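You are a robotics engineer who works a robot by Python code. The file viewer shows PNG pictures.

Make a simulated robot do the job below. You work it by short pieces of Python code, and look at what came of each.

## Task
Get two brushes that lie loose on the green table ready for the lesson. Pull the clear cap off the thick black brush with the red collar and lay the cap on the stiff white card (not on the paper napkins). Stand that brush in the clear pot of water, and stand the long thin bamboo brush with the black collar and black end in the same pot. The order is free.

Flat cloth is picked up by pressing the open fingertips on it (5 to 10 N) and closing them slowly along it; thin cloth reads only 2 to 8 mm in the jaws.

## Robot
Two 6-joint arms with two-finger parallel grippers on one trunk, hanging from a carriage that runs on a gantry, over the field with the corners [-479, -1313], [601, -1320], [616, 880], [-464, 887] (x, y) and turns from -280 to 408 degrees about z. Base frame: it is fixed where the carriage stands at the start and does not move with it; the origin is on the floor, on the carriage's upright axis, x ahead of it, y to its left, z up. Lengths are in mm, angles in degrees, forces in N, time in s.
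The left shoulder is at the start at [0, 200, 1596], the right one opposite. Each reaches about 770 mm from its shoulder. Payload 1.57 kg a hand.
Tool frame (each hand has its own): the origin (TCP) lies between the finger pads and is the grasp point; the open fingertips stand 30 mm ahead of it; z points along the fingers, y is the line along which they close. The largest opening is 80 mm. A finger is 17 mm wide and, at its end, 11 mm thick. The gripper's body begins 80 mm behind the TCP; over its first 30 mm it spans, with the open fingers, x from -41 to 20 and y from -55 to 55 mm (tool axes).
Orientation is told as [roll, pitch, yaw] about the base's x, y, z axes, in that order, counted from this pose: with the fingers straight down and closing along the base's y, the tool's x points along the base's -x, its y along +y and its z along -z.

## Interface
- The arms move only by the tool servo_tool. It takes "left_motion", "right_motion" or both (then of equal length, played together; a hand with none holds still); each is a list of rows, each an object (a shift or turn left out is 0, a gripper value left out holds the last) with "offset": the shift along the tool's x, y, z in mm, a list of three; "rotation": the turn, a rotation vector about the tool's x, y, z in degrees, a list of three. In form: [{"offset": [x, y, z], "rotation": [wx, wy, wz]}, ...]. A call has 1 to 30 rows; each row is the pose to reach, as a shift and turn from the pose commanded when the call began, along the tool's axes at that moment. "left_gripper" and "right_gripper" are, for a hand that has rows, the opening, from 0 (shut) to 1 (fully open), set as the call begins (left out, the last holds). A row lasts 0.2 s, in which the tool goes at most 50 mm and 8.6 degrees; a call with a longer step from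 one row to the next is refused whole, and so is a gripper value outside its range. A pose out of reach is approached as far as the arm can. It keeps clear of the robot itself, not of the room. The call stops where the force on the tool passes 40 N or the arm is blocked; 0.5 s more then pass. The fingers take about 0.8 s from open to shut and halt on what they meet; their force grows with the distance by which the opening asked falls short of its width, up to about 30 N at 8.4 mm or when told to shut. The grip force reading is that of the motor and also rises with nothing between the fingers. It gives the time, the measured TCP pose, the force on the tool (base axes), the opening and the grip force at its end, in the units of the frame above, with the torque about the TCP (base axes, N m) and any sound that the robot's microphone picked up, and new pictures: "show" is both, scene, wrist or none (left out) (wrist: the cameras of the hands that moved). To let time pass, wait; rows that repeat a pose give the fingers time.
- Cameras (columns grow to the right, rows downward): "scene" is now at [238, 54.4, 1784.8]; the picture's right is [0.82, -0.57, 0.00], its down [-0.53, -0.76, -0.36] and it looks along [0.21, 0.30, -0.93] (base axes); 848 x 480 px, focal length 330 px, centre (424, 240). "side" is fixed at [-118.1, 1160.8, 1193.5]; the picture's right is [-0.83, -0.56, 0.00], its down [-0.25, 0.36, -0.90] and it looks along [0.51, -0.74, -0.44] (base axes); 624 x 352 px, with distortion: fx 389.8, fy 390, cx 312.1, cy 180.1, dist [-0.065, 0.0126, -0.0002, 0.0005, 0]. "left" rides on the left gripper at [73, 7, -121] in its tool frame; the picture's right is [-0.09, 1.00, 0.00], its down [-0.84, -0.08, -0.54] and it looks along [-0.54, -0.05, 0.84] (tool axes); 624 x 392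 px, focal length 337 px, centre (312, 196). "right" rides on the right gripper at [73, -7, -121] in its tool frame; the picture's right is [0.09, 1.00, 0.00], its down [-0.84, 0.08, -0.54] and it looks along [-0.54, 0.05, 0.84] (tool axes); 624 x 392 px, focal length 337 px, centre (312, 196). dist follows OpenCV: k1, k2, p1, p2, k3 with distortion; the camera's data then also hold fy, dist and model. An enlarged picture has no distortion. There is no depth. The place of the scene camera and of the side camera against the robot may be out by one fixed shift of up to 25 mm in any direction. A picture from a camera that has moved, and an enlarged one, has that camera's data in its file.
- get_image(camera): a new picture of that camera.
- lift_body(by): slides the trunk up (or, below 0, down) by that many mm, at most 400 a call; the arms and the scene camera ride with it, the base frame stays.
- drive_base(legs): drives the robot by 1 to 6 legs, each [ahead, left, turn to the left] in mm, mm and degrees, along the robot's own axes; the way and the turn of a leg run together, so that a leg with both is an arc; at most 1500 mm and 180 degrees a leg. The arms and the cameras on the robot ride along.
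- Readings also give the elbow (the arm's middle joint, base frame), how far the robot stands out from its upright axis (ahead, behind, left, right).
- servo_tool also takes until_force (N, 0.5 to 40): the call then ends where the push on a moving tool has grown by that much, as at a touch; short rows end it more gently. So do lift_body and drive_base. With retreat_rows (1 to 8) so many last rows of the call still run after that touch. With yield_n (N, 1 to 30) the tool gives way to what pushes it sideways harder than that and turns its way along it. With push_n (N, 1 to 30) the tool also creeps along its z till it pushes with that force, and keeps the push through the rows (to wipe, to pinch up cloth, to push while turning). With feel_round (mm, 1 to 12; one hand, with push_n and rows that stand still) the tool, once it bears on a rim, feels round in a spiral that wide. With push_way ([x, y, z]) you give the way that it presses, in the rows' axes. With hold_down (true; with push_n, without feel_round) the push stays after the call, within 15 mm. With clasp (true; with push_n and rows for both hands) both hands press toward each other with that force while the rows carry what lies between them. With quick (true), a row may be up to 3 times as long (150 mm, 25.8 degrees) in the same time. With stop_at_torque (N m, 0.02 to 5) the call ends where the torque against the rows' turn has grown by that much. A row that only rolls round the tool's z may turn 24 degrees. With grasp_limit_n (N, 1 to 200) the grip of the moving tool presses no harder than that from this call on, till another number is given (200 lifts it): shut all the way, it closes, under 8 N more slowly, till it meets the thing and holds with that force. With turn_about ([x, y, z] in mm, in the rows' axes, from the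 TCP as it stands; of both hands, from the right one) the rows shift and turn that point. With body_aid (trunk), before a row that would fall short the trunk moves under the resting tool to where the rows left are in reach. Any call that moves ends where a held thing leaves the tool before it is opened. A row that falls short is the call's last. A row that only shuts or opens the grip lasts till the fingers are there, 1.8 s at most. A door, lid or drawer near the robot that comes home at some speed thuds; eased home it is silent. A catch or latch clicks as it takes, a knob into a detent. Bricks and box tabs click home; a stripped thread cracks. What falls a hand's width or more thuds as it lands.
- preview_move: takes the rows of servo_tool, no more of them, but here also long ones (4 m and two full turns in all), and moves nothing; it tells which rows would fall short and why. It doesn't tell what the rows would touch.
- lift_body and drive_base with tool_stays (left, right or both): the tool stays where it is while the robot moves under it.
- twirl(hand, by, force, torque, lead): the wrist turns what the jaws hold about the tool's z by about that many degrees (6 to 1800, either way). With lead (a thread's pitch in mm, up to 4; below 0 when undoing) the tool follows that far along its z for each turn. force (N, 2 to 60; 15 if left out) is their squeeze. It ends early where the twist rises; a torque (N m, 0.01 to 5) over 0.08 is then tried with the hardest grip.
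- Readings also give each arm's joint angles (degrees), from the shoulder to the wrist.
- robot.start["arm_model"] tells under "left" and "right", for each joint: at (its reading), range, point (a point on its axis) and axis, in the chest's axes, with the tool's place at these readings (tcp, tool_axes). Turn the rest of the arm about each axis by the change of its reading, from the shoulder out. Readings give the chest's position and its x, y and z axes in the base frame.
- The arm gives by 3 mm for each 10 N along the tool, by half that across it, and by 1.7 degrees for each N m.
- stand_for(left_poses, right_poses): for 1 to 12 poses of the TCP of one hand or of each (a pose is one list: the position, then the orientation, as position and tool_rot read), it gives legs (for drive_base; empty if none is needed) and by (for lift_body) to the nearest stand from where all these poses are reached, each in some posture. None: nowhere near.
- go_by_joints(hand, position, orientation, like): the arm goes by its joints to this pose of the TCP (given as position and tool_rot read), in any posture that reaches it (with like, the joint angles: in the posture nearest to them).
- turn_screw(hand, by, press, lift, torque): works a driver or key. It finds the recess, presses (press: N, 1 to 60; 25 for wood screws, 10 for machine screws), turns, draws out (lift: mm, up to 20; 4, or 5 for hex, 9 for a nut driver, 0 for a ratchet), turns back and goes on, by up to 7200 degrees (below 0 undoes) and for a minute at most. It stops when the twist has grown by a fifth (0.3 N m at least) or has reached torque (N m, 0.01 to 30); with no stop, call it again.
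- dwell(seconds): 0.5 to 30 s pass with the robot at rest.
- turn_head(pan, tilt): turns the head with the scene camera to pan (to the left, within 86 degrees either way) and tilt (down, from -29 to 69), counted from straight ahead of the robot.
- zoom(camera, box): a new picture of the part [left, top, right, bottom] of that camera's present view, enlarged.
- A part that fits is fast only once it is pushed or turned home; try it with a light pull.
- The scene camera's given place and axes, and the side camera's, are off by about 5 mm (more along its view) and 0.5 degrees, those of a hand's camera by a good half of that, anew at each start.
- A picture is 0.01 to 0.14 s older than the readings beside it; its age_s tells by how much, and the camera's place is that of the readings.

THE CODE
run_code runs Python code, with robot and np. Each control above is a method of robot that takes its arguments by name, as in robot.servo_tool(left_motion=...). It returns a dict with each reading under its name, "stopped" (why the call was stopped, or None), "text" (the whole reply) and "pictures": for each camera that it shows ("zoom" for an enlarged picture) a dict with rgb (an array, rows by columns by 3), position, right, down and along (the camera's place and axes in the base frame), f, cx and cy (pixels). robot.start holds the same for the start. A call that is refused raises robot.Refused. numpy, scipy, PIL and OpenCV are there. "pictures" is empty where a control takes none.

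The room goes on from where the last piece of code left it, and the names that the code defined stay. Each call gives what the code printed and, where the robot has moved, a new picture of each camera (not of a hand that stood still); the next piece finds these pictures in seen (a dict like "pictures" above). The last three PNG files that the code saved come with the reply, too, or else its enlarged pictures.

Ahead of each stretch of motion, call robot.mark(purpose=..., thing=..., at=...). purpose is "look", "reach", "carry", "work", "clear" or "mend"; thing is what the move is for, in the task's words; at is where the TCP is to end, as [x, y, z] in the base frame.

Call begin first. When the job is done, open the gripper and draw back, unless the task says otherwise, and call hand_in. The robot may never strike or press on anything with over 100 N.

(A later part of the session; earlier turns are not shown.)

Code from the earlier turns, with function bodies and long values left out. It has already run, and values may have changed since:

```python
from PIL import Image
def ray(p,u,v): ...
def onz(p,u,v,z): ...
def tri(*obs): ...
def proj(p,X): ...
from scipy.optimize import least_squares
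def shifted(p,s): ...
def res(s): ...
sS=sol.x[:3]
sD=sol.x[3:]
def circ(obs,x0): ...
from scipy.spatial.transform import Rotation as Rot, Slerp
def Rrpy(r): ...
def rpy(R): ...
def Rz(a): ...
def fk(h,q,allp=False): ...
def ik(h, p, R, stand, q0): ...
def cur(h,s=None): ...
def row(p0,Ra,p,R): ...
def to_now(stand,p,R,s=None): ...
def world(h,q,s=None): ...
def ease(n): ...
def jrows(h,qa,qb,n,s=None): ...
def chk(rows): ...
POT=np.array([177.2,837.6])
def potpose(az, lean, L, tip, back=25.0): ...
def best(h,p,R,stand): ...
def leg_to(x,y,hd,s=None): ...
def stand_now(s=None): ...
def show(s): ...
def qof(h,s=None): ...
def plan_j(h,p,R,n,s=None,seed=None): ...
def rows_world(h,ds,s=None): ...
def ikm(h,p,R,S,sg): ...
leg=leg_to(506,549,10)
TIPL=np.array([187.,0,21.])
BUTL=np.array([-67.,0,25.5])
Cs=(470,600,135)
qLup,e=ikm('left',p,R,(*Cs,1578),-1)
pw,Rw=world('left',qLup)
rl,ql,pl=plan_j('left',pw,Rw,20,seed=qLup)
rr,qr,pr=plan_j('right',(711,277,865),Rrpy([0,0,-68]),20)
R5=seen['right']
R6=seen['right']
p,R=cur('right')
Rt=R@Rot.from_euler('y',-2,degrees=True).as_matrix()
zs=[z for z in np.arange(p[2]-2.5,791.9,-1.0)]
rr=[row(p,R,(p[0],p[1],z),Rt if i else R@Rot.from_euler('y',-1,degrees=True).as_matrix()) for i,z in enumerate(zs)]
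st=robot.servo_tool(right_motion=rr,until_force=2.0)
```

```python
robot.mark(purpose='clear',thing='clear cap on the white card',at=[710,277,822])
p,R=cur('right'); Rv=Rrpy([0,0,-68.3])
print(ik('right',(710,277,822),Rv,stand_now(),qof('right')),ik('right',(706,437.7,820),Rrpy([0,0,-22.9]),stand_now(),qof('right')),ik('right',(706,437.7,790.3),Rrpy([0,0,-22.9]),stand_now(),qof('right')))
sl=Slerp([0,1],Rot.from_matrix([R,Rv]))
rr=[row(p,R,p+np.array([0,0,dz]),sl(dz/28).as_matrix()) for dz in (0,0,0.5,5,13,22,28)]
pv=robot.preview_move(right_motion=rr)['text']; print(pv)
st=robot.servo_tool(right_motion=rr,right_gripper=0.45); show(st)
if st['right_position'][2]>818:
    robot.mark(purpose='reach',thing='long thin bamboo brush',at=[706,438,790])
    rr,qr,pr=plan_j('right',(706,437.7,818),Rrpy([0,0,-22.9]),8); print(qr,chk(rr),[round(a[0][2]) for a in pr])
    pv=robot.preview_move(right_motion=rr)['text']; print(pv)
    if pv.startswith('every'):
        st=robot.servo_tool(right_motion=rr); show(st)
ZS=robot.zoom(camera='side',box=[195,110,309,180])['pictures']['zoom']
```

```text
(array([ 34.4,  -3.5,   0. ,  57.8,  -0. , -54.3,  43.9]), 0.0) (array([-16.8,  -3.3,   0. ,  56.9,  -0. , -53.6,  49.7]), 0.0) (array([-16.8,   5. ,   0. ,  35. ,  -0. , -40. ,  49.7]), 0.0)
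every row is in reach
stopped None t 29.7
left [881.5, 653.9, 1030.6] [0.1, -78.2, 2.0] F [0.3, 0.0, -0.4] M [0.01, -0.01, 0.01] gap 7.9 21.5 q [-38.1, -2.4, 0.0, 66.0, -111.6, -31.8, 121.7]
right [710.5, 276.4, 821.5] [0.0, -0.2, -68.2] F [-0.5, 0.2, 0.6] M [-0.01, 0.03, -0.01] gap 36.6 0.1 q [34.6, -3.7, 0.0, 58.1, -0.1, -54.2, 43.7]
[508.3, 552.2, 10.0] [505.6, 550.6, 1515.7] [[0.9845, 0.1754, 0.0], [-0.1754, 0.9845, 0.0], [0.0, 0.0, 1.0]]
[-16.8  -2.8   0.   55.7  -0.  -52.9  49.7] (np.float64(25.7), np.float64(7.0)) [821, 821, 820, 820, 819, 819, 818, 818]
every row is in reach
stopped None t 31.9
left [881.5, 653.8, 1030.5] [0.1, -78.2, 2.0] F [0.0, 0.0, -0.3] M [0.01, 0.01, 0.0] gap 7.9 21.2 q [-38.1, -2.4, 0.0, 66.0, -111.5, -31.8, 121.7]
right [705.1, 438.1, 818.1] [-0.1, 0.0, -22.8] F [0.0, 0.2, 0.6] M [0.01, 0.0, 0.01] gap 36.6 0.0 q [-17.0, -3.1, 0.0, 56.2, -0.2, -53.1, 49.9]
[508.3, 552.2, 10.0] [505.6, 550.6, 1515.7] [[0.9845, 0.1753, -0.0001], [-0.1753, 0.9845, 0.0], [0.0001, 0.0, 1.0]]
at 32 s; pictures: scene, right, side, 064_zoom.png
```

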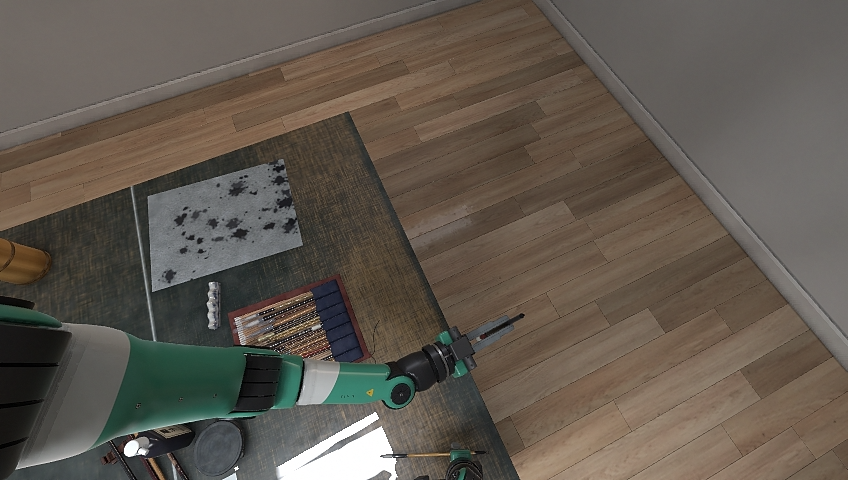

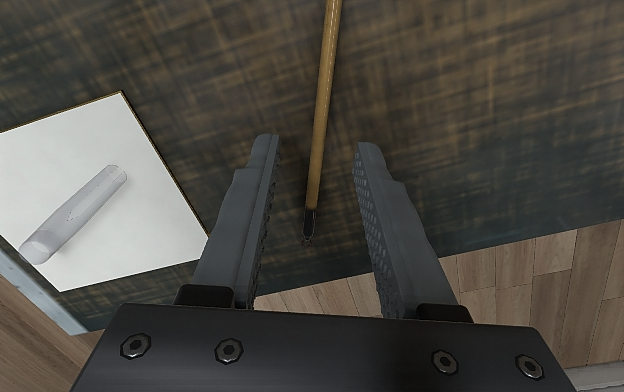

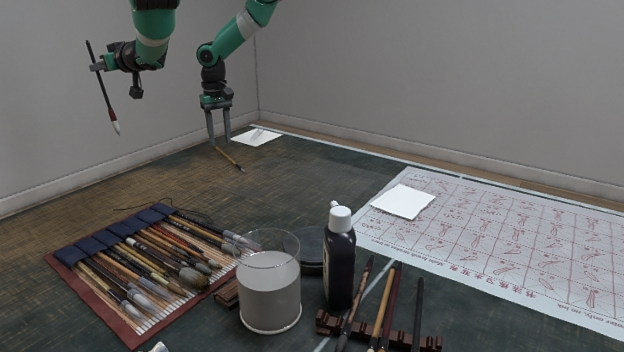

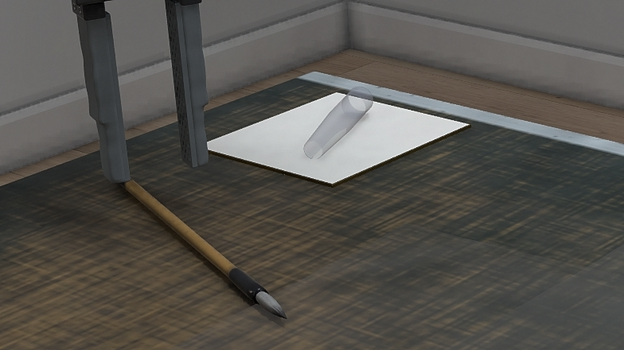

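```python
R7=seen['right']; p,R=cur('right')
a=R.T@(onz(R7,334,0,765)-p); b=R.T@(onz(R7,311,208,764.5)-p); c=R.T@(onz(R7,308,236,764.5)-p)
print(a,b,c,'cap',onz(R7,116,172,769),onz(R7,33,254,771))
y0=np.interp(0,[b[0],a[0]],[b[1],a[1]])-2.2; print('lateral',y0,'angle',np.degrees(np.arctan2(a[1]-b[1],a[0]-b[0])))
assert abs(y0)<5
lat=R@np.array([0,y0,0]); lat[2]=0; dz=790.6-p[2]
rr=rows_world('right',[lat*min(1,1.5*t)+np.array([0,0,dz*t]) for t in (0.18,0.4,0.62,0.8,0.9,0.96,1)])
st=robot.servo_tool(right_motion=rr,until_force=3); show(st)
if st['right_position'][2]<791.6:
    st=robot.servo_tool(right_motion=rows_world('right',[(0,0,0)]*4),right_gripper=0,grasp_limit_n=22); show(st)
```

```text
[64.7  3.7 53.1] [-49.4   4.   53.6] [-72.3   4.2  53.6] cap [691.8 324.1 769. ] [728.4 235.  771. ]
lateral 1.6767667877807613 angle -0.18365891903240006
stopped None t 33.7
left [881.6, 653.9, 1030.6] [0.1, -78.2, 2.0] F [0.8, 0.7, -0.4] M [-0.01, -0.01, 0.01] gap 7.9 21.1 q [-38.1, -2.4, 0.0, 66.0, -111.6, -31.8, 121.7]
right [707.4, 441.3, 791.1] [0.1, 0.1, -22.9] F [0.0, -0.2, -0.6] M [-0.06, 0.03, 0.04] gap 36.6 0.1 q [-17.2, 4.8, 0.0, 35.7, 0.0, -40.4, 50.2]
[508.3, 552.3, 10.0] [505.6, 550.7, 1515.7] [[0.9845, 0.1754, 0.0], [-0.1754, 0.9845, 0.0], [0.0, 0.0, 1.0]]
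stopped None t 35.7
left [881.5, 653.9, 1030.6] [0.1, -78.2, 2.0] F [1.1, 0.0, -1.2] M [-0.03, 0.04, -0.01] gap 7.9 21.4 q [-38.1, -2.4, 0.0, 66.0, -111.6, -31.8, 121.7]
right [707.4, 441.4, 791.1] [0.1, 0.0, -22.8] F [0.6, 0.4, 0.1] M [-0.03, -0.02, -0.03] gap 6.0 18.5 q [-17.2, 4.8, 0.0, 35.6, 0.0, -40.4, 50.2]
[508.3, 552.3, 10.0] [505.6, 550.7, 1515.7] [[0.9845, 0.1754, 0.0], [-0.1754, 0.9845, 0.0], [0.0, 0.0, 1.0]]
at 36 s; pictures: scene, right, side
```

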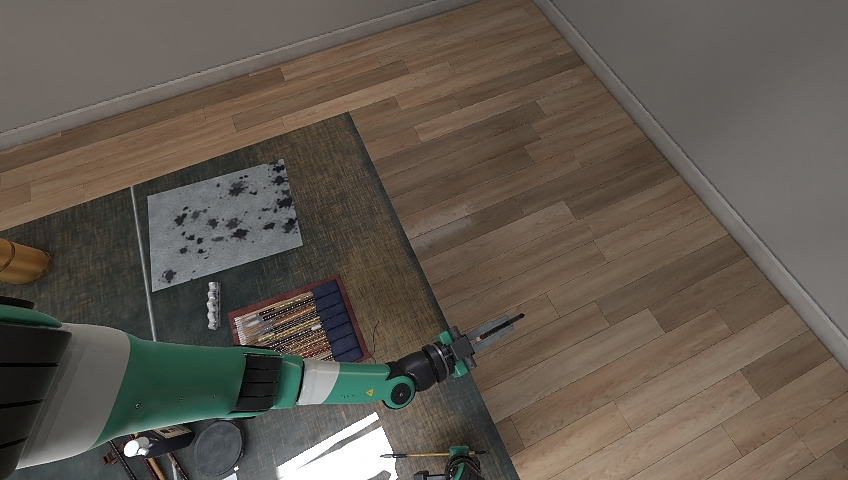

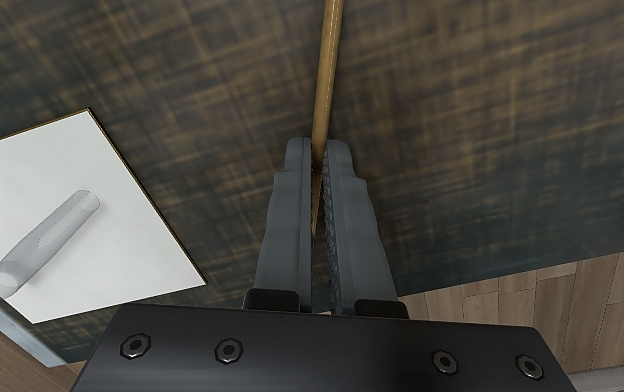

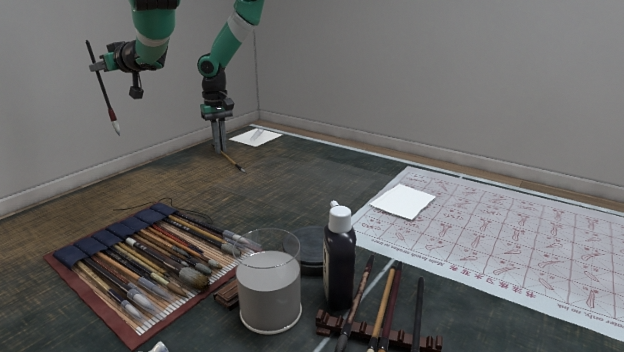

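```python
robot.mark(purpose='carry',thing='long thin bamboo brush, to the pot of water',at=[707,441,865])
GB=cur('right')
st=robot.lift_body(by=72); show(st)
TIPR=GB[1].T@(np.array([539,509.5,765.5])-GB[0]); BUTR=GB[1].T@(np.array([773,411,764.3])-GB[0]); TIPR[1]=0;BUTR[1]=0
print(TIPR,BUTR)
for az in (150,160):
  for tz,lean in ((905,15),(768,25)):
    p,R=potpose(az,lean,182,[*(POT+np.array([5,-14])),tz]); print(az,tz,ikm('right',p,R,(470,600,135,1485),-1))
for tz,lean in ((768,25),):
    p,R=potpose(120,lean,187,[*(POT+np.array([10,-10])),tz]); print('left',ikm('left',p,R,(470,600,135,1485),-1))
ZS=robot.zoom(camera='side',box=[150,70,330,180])['pictures']['zoom']
```

```text
stopped None t 37.2
left [881.9, 653.6, 1102.3] [0.3, -78.2, 1.9] F [-0.1, -0.1, 0.3] M [0.01, 0.02, -0.03] gap 7.9 21.3 q [-38.0, -2.3, 0.0, 65.7, -111.9, -31.8, 122.0]
right [706.6, 441.4, 862.8] [0.1, 0.0, -22.8] F [0.5, -0.4, -1.1] M [0.01, -0.01, 0.01] gap 6.0 18.6 q [-17.2, 4.9, 0.0, 35.4, 0.0, -40.2, 50.1]
[508.3, 552.3, 10.0] [505.2, 551.0, 1587.4] [[0.9845, 0.1753, 0.0], [-0.1753, 0.9845, 0.0], [0.0, 0.0, 1.0]]
[181.6   0.   25.6] [-72.3   0.   26.8]
150 905 (array([-48.2,  -1.4,   0. ,  90.7, -64.7, -35.8,  69.4]), 0.0)
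150 768 (array([ -43.5,   20.9,    0. ,   29.6, -112.6,  -28. ,  128.2]), 0.0)
160 905 (array([-41.3,  -4.1,   0. ,  93.7, -47. , -21.7,  49.3]), 0.0)
160 768 (array([ -38.8,   17.1,    0. ,   36.5, -130.3,  -16.5,  137.4]), 0.0)
left (array([ -29.3,    5.3,    0. ,   55.7, -104.1,  -13.3,  110.7]), 0.0)
at 37 s; pictures: scene, right, left, side, 070_zoom.png
```

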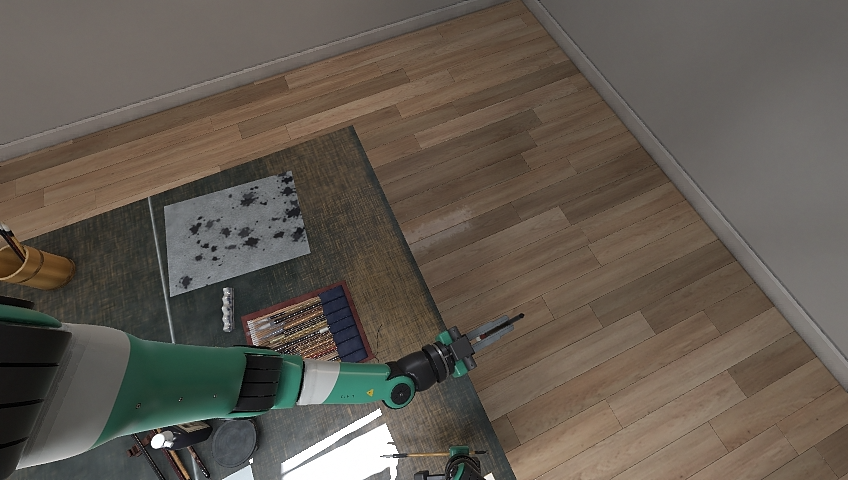

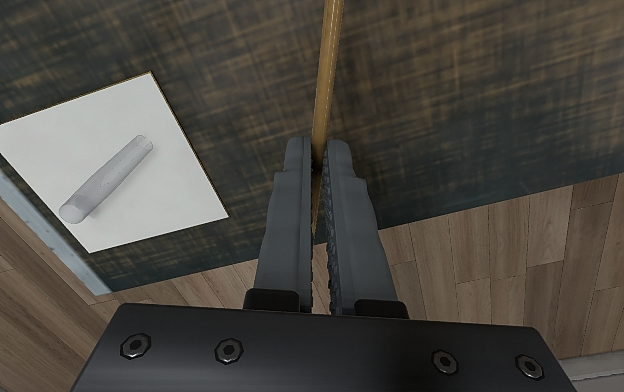

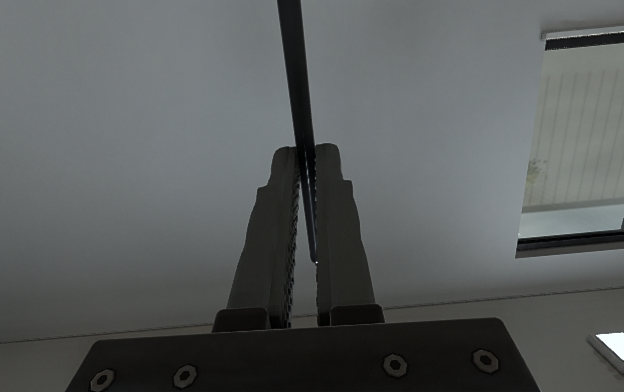

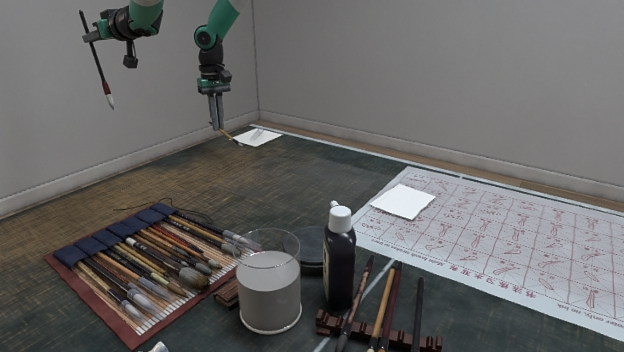

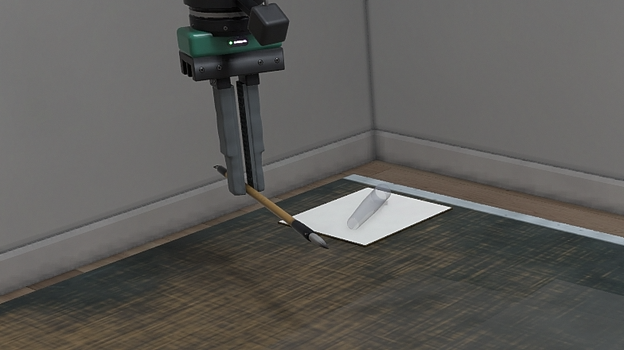

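```python
qW=np.array([-12,-3,0,92,-55,-28,58.])
pw,Rw=world('right',qW)
rr,qr,pr=plan_j('right',pw,Rw,14,seed=qW); print(qr,chk(rr))
tips=np.array([a+Ra@TIPR for a,Ra in pr]); print(tips[:,2].min(),tips[::2],pw,Rw[:,0])
pv=robot.preview_move(right_motion=rr)['text']; print(pv)
if pv.startswith('every') and tips[:,2].min()>790:
    st=robot.servo_tool(right_motion=rr); show(st)
    pl_,Rl_=cur('left'); tipL=pl_+Rl_@TIPL
    x0,y0,h0=st['robot x, y, heading']
    rel=Rz(135-h0)@(tipL-np.array([x0,y0,0])); base=np.r_[POT,0]+np.array([3,-4,0])-rel
    print('tip',tipL,'base',base,leg_to(base[0],base[1],135))
    ZS=robot.zoom(camera='side',box=[50,0,290,135])['pictures']['zoom']
    print(proj(shifted(ZS,sD),tipL),proj(shifted(ZS,sD),cur('right')[0]+cur('right')[1]@TIPR))
```

```text
[-12.  -3.   0.  92. -55. -28.  58.] (np.float64(40.6), np.float64(6.9))
824.3991277317896 [[556.4 509.4 832.8]
 [608.6 502.6 825.2]
 [679.9 494.  827.2]
 [761.1 483.6 846.5]
 [839.8 471.5 884.4]
 [904.3 458.1 934. ]
 [948.2 445.9 981.9]] [ 989.2  442.6 1181.6] [-0.3 -0.  -1. ]
every row is in reach
stopped None t 40.4
left [882.0, 653.7, 1102.6] [0.1, -78.2, 2.0] F [0.3, -0.4, 0.1] M [0.0, -0.01, 0.02] gap 7.9 21.5 q [-38.0, -2.4, 0.0, 65.9, -111.7, -31.7, 121.8]
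right [988.8, 443.3, 1181.3] [-2.3, -73.3, 0.5] F [0.4, -0.6, 1.0] M [0.02, -0.02, 0.01] gap 6.0 18.8 q [-12.0, -3.2, 0.0, 92.3, -55.0, -28.4, 58.0]
[508.3, 552.3, 10.0] [505.2, 551.0, 1587.3] [[0.9845, 0.1754, 0.0], [-0.1754, 0.9845, 0.0], [0.0, 0.0, 1.0]]
tip [864.3 653.1 915.3] base [ 467.   599.8 -915.3] [40.423227647250314, 66.00801611957255, 125.0]
[173.7 288.9] [278.3 169. ]
at 40 s; pictures: scene, right, side, 074_zoom.png
```

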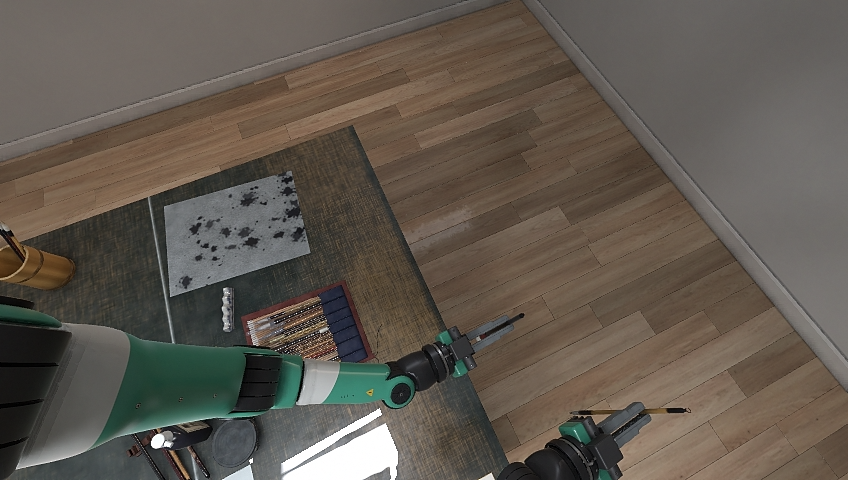

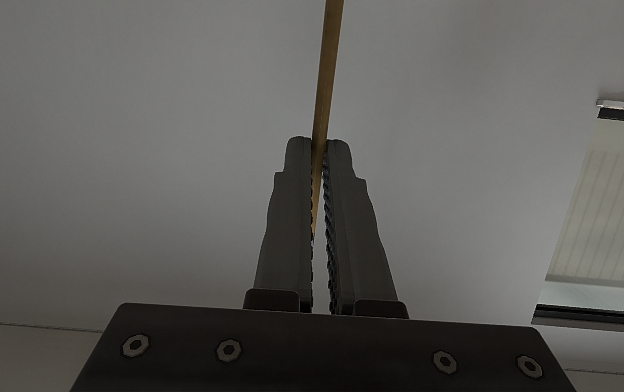

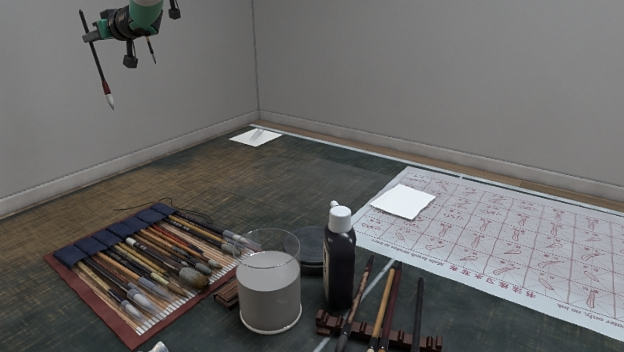

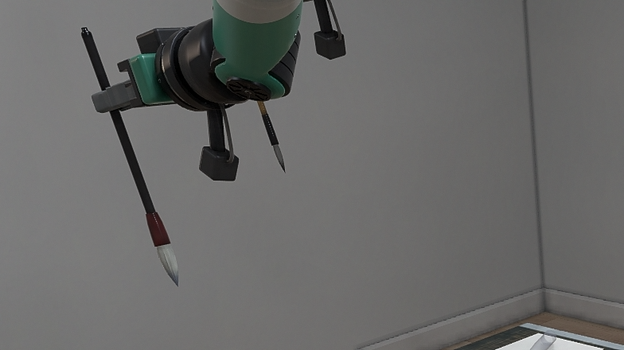

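```python
robot.mark(purpose='carry',thing='thick black brush with the red collar, into the pot of water',at=[155,878,946])
st=robot.drive_base(legs=[leg_to(base[0],base[1],135)]); show(st)
pl_,Rl_=cur('left'); print('tip',pl_+Rl_@TIPL)
ZS=robot.zoom(camera='side',box=[130,150,400,345])['pictures']['zoom']
print(proj(shifted(ZS,sD),pl_+Rl_@TIPL))
```

```text
stopped None t 46.0
left [163.1, 846.9, 1102.2] [0.1, -78.2, 127.1] F [-0.6, 0.8, 0.2] M [0.0, 0.01, -0.03] gap 7.9 21.5 q [-38.0, -2.4, 0.0, 66.0, -111.7, -31.7, 121.7]
right [274.7, 1057.1, 1181.5] [-2.3, -73.2, 126.2] F [0.8, 0.7, 0.1] M [0.01, 0.0, 0.0] gap 6.0 18.3 q [-11.6, -3.3, 0.0, 92.4, -54.1, -27.7, 57.0]
[462.9, 598.2, 135.1] [463.5, 598.3, 1587.9] [[-0.7098, 0.7044, 0.0], [-0.7044, -0.7098, 0.0], [0.0, -0.0001, 1.0]]
tip [173.7 832.8 914.9]
[325.1 128.6]
at 46 s; pictures: scene, right, left, side, 077_zoom.png
```

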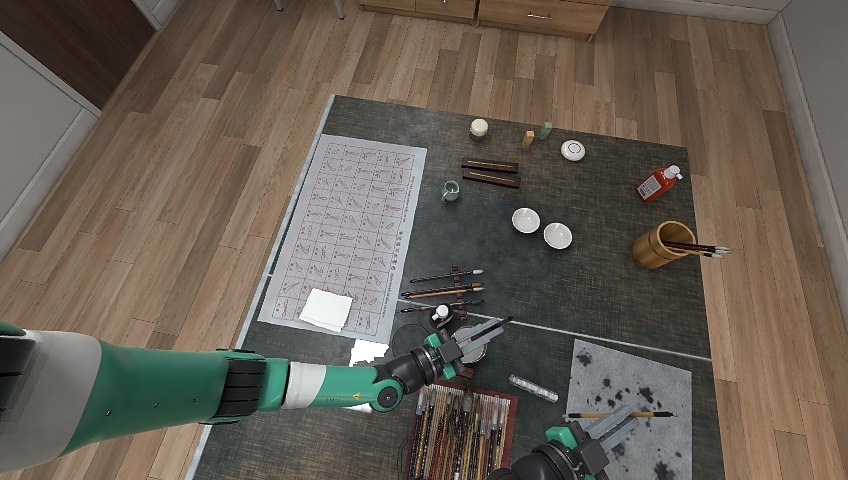

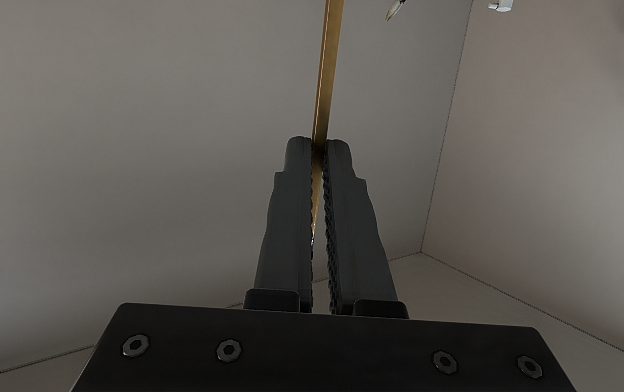

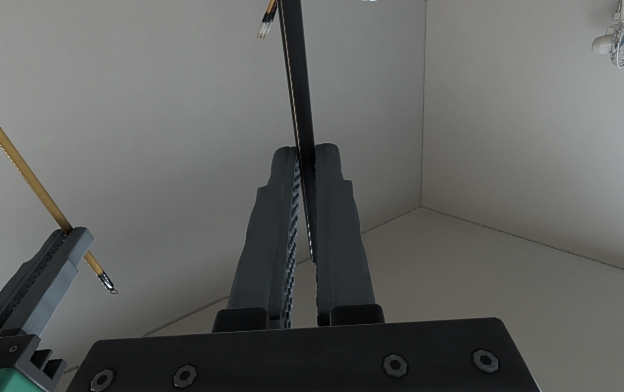

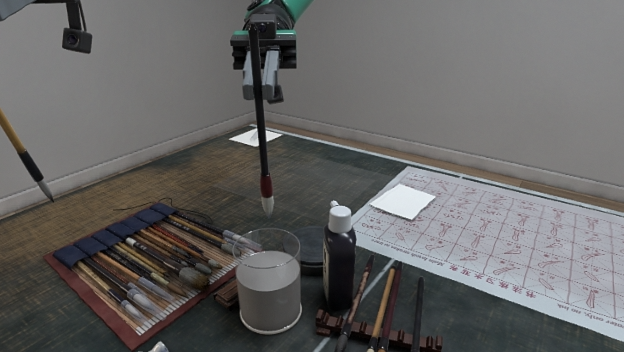

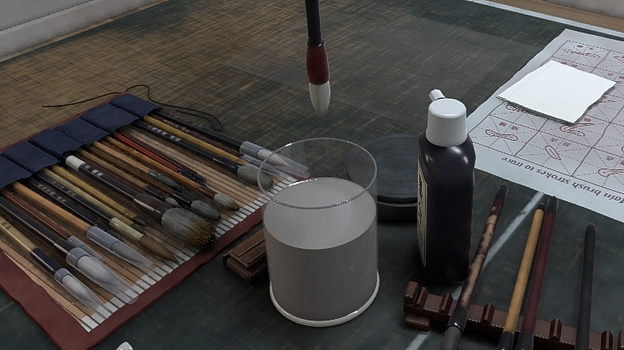

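```python
ZC=robot.zoom(camera='scene',box=[400,290,550,385])['pictures']['zoom']
import cv2
def overlay(Z,name,P3,circles=()):
    im=np.ascontiguousarray(Z['rgb']).copy()
    for X in P3:
        u,v=proj(Z,X); cv2.circle(im,(int(round(u)),int(round(v))),3,(255,0,0),1)
    for c,r in circles:
        for a in range(0,360,10):
            u,v=proj(Z,np.array(c)+r*np.array([np.cos(np.radians(a)),np.sin(np.radians(a)),0])); cv2.circle(im,(int(round(u)),int(round(v))),1,(0,255,0),-1)
    Image.fromarray(im).save(name)
sS2=Rz(135.3)@sS
P3=[pl_+Rl_@TIPL,pl_+Rl_@BUTL,(112.2,754.3,914.8)]
overlay(shifted(ZC,sS2),'ov1.png',P3,[((*POT,878),45.7)])
overlay(shifted(ZC,sS),'ov2.png',P3,[((*POT,878),45.7)])
overlay(shifted(ZS,sD),'ov3.png',P3,[((*POT,878),45.7),((*POT,760),46)])
```

```text
at 46 s; pictures: ov1.png, ov2.png, ov3.png
```

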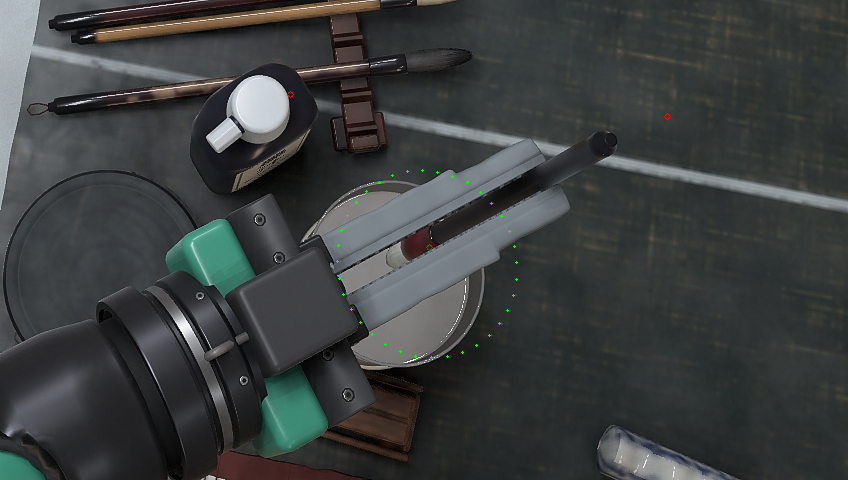

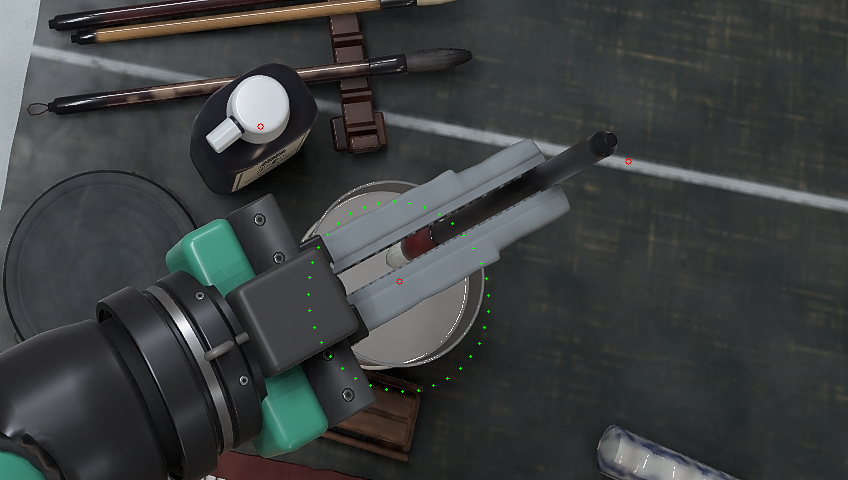

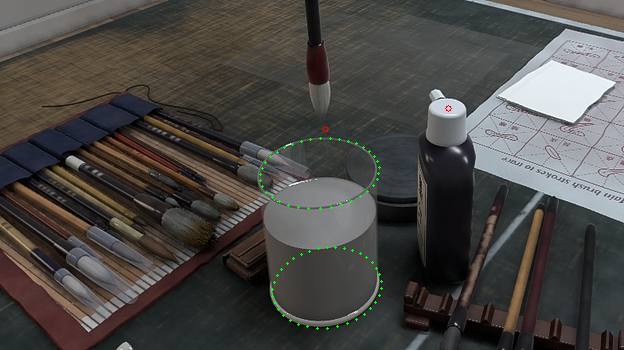

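```python
def brushpose(az,tip,via,TIP,BUT):
    """TCP pose that puts the held brush's tip at tip and its axis through via, the hand pointing along azimuth az"""
    d=np.array(tip,float)-np.array(via,float); d/=np.linalg.norm(d)
    e=np.array([np.cos(np.radians(az)),np.sin(np.radians(az)),0])
    n=np.cross([0,0,1.],e); z=np.cross(d,n); z/=np.linalg.norm(z); z*=np.sign(z@e)
    W=np.c_[d,np.cross(z,d),z]
    dt=(TIP-BUT)/np.linalg.norm(TIP-BUT); zt=np.array([0,0,1.])-dt*dt[2]; zt/=np.linalg.norm(zt)
    R=W@np.c_[dt,np.cross(zt,dt),zt].T
    return np.array(tip,float)-R@TIP,R
def tip_rows(h,TIP,tipB,RB,ts,s=None):
    p,R=cur(h,s); tA=p+R@TIP; sl=Slerp([0,1],Rot.from_matrix([R,RB])); out=[];path=[]
    for t in ts:
        Rt=sl(t).as_matrix(); pt=tA+(np.array(tipB)-tA)*t-Rt@TIP; out.append(row(p,R,pt,Rt)); path.append((pt,Rt))
    return out,path
st=robot.lift_body(by=-102); show(st)
PC=np.r_[POT,0]
tipB=PC+[6,-13,772]; via=PC+[35*np.cos(np.radians(105)),35*np.sin(np.radians(105)),884]
pB,RB=brushpose(127,tipB,via,TIPL,BUTL); print(pB,rpy(RB),ik('left',pB,RB,stand_now(),qof('left')))
rl,path=tip_rows('left',TIPL,tipB,RB,np.arange(1,11)/10)
p,R=cur('left')
rl+=[row(p,R,pB+[0,0,-k],RB) for k in np.arange(1,10)*1.1]
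print(chk(rl),robot.preview_move(left_motion=rl)['text'])
ZS=robot.zoom(camera='side',box=[130,130,420,345])['pictures']['zoom']
```

```text
stopped None t 47.8
left [163.0, 847.8, 1001.3] [0.1, -78.2, 127.1] F [0.0, 0.0, -0.8] M [0.03, -0.01, -0.01] gap 7.9 21.3 q [-38.0, -2.4, 0.0, 66.1, -111.5, -31.6, 121.5]
right [274.8, 1057.6, 1079.8] [-2.5, -73.3, 126.2] F [-0.2, -0.1, -0.6] M [0.01, 0.02, 0.0] gap 6.0 18.6 q [-11.5, -3.3, 0.0, 92.4, -54.1, -27.7, 57.0]
[462.9, 598.2, 135.1] [463.1, 598.8, 1486.0] [[-0.7098, 0.7044, 0.0], [-0.7044, -0.7098, 0.0], [0.0, 0.0, 1.0]]
[173.7 878.1 952.2] [ 18.4 -67.3 107. ] (array([ -39.9,    8. ,    0. ,   49.1, -104.1,  -30.3,  111.5]), 0.0)
(np.float64(6.2), np.float64(1.2)) every row is in reach
at 48 s; pictures: scene, right, left, side, 082_zoom.png
```

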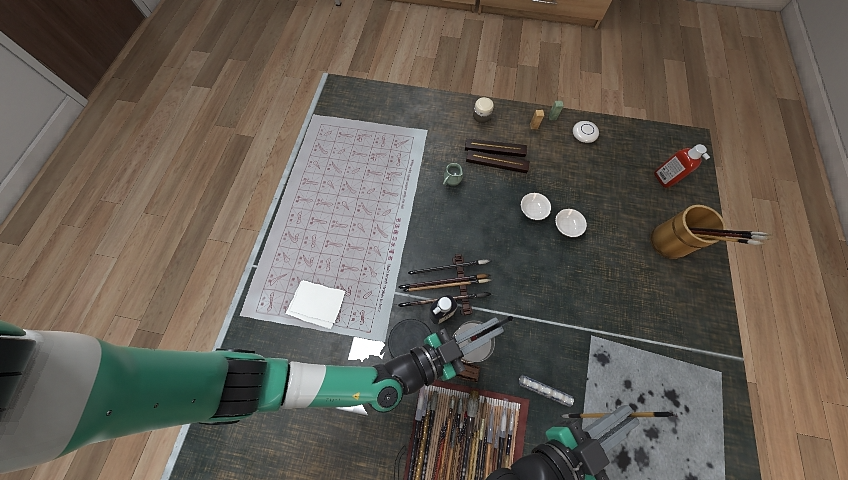

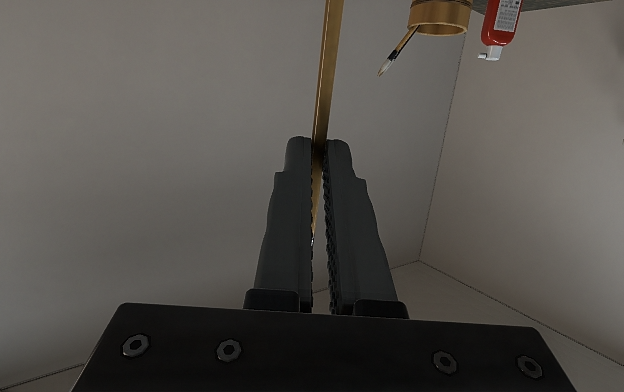

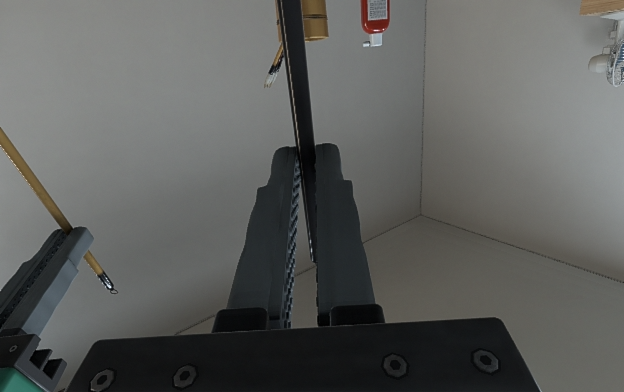

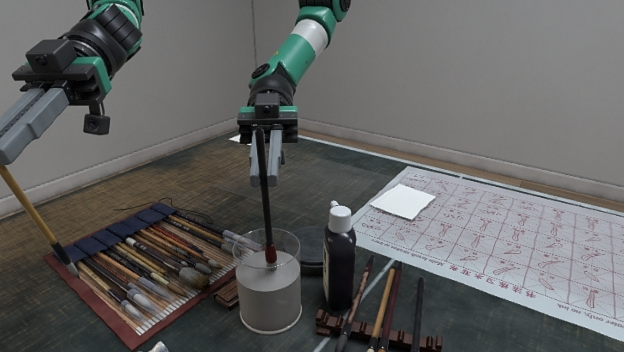

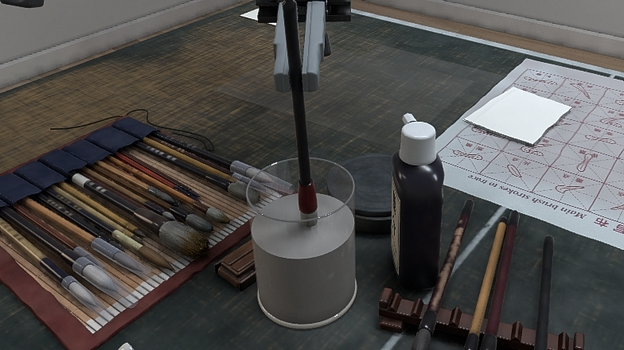

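```python
st=robot.servo_tool(left_motion=rl,until_force=1.8); show(st)
pl_,Rl_=cur('left'); print('tip',pl_+Rl_@TIPL)
ZS=robot.zoom(camera='side',box=[130,150,400,345])['pictures']['zoom']
ZC=robot.zoom(camera='scene',box=[415,295,545,385])['pictures']['zoom']
```

```text
stopped stopped in row 19 (left hand): the force on the tool changed by as much as was asked; the commanded pose now lies on the row's line, as far along as the tool got t 52.8
left [174.2, 877.0, 943.2] [17.6, -67.3, 107.7] F [-1.0, 0.0, 0.0] M [0.01, 0.03, 0.0] gap 7.9 20.8 q [-39.7, 10.1, 0.0, 43.1, -110.9, -30.9, 119.3]
right [275.6, 1058.1, 1078.8] [-2.4, -73.3, 126.1] F [1.2, 0.1, -0.1] M [-0.03, -0.04, -0.02] gap 6.0 18.5 q [-11.5, -3.3, 0.0, 92.2, -54.2, -27.6, 57.2]
[462.9, 598.2, 135.1] [463.1, 598.8, 1486.1] [[-0.7098, 0.7044, 0.0], [-0.7044, -0.7098, 0.0], [0.0, 0.0, 1.0]]
tip [184.5 823.9 763. ]
at 53 s; pictures: scene, left, side, 085_zoom.png, 086_zoom.png
```

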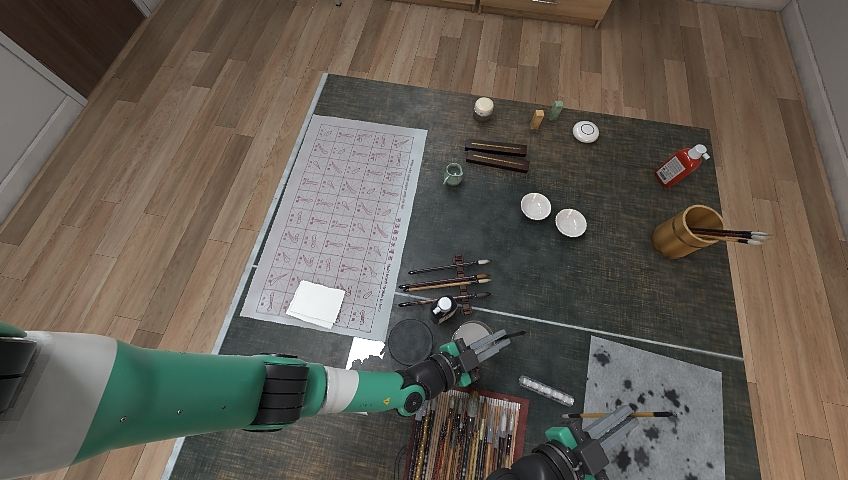

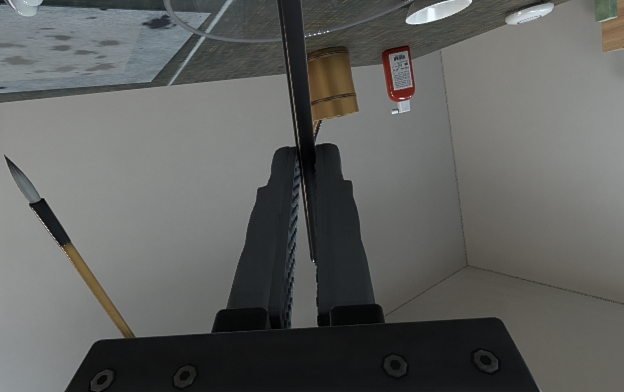

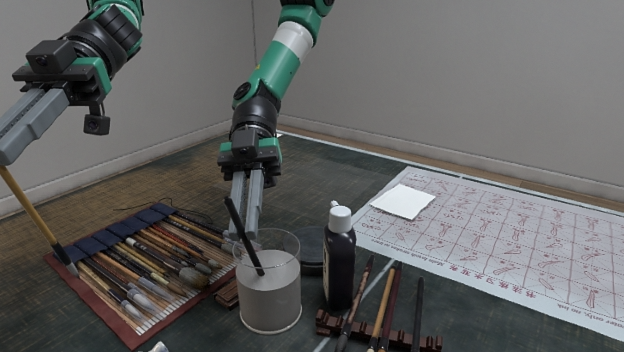

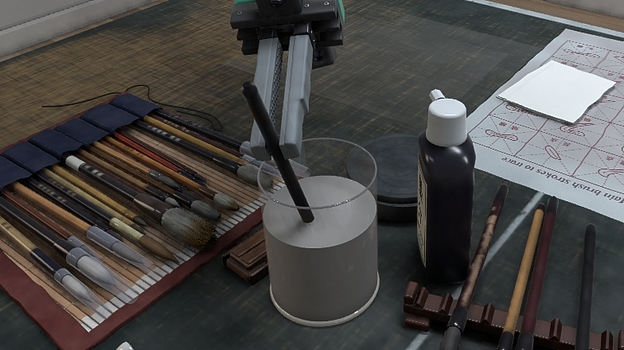

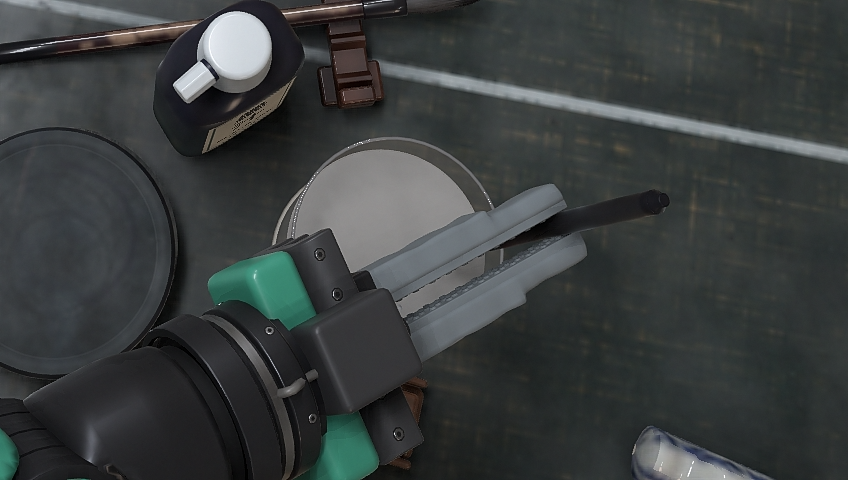

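```python
p,R=cur('left')
pE=p-R[:,2]*62+np.array([0,0,30])
robot.mark(purpose='clear',thing='thick black brush standing in the pot',at=[float(x) for x in pE])
ds=[(0,0,0)]*3+[-R[:,2]*a+np.array([0,0,b]) for a,b in ((3,0),(12,1),(28,6),(47,17),(62,30))]
rl=rows_world('left',ds); pv=robot.preview_move(left_motion=rl)['text']; print(pv)
if pv.startswith('every'):
    st=robot.servo_tool(left_motion=rl,left_gripper=0.4); show(st); print([l for l in st['text'].split('\n') if 'heard' in l])
ZS=robot.zoom(camera='side',box=[130,150,400,345])['pictures']['zoom']
ZC=robot.zoom(camera='scene',box=[415,295,545,385])['pictures']['zoom']
```

```text
every row is in reach
stopped None t 55.4
left [207.2, 832.0, 995.5] [18.8, -67.1, 106.7] F [0.2, 1.0, 0.6] M [0.03, -0.02, -0.01] gap 32.1 0.0 q [-48.1, -7.5, 0.0, 79.9, -77.3, -37.5, 83.5]
right [275.5, 1058.1, 1078.9] [-2.4, -73.3, 126.1] F [-0.5, -0.8, -0.2] M [-0.03, 0.01, -0.06] gap 6.0 18.3 q [-11.5, -3.3, 0.0, 92.2, -54.2, -27.6, 57.2]
[462.9, 598.2, 135.1] [463.1, 598.8, 1486.1] [[-0.7098, 0.7044, 0.0], [-0.7044, -0.7098, 0.0], [0.0, 0.0, 1.0]]
[]
at 55 s; pictures: scene, left, side, 090_zoom.png, 091_zoom.png
```

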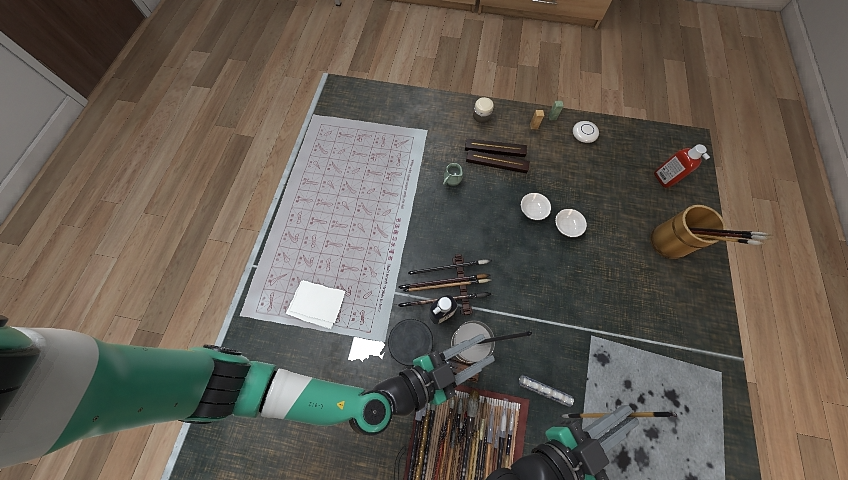

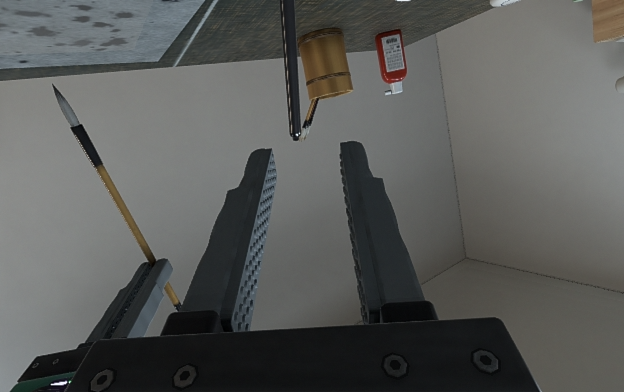

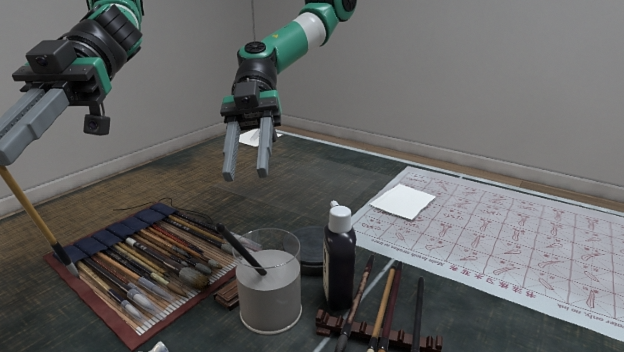

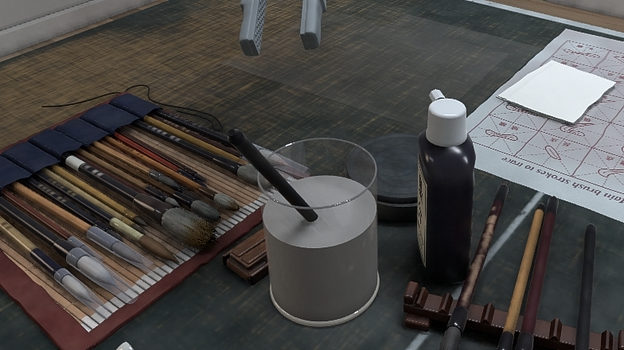

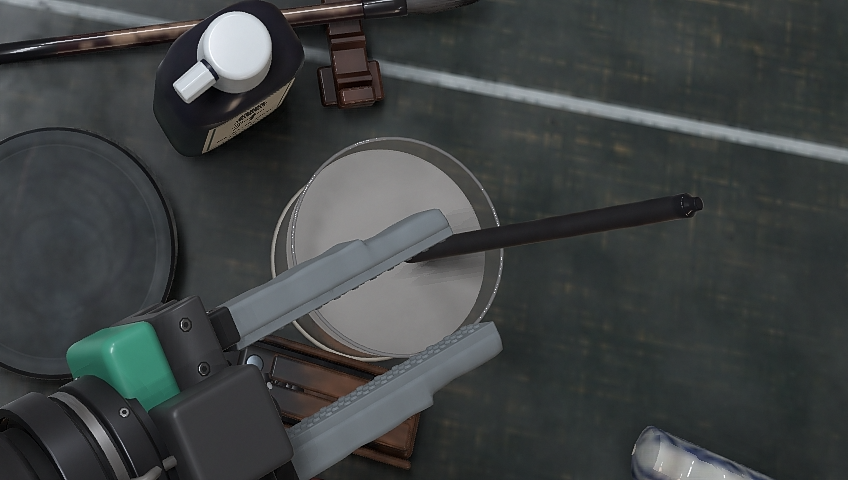

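```python
Dz=shifted(ZS,sD)
# refit the scene shift for this stand on the pot rim and bottle top
rim=[(503,245),(400,137),(291,240),(470,170),(325,165),(480,310)]
def r_(s):
    Z=shifted(ZC,s); return [np.hypot(*(onz(Z,u,v,878)[:2]-POT))-45.7 for u,v in rim]+list(onz(Z,238,42,914.8)[:2]-[112.2,754.3])+[0.05*(s[2]-sS[2])]
sS3=least_squares(r_,sS).x; print(sS3,np.array(r_(sS3))); Sz=shifted(ZC,sS3)
butt1,e=tri((Dz,235,136),(Sz,692,206),(seen['left'],295,136)); print('butt',butt1,e)
wat1=onz(Dz,311,216,838.8); print('water',wat1,onz(Sz,412,251,838.8))
d1=(wat1-butt1)/np.linalg.norm(wat1-butt1); tip1=butt1+250*d1
print('tip',tip1,tip1[:2]-POT,'lean',np.degrees(np.arccos(-d1[2])),'dir',np.degrees(np.arctan2(-d1[1],-d1[0])))
for z in (780,800,820,839,878,940): print(z,(butt1+d1*(z-butt1[2])/d1[2])[:2]-POT)
pr_,Rr_=cur('right'); print(pr_+Rr_@TIPR, tri((seen['left'],53,84),(SCx:=shifted(seen['scene'],sS3),562,416)))
```

```text
[1.5 3.4 4.3] [ 0.5 -1.   0.7 -0.2 -1.4 -1.2 -1.4  0.2  0.8]
butt [153.  936.5 972. ] [0.8, 0.3, 0.8]
water [180.4 847.6 838.8] [176.3 850.  838.8]
tip [195.1 799.7 767. ] [ 17.9 -37.9] lean 34.91323992720142 dir 107.09373477149798
780 [ 15.2 -29.2]
800 [ 11.1 -15.8]
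820 [ 7.  -2.5]
839 [ 3.1 10.2]
878 [-4.9 36.2]
940 [-17.6  77.6]
[ 292.7 1036.4  897.6] (array([ 296.2, 1034.5,  897.1]), [2.5, 2.5])
at 55 s; pictures: none, as the robot has not moved
```

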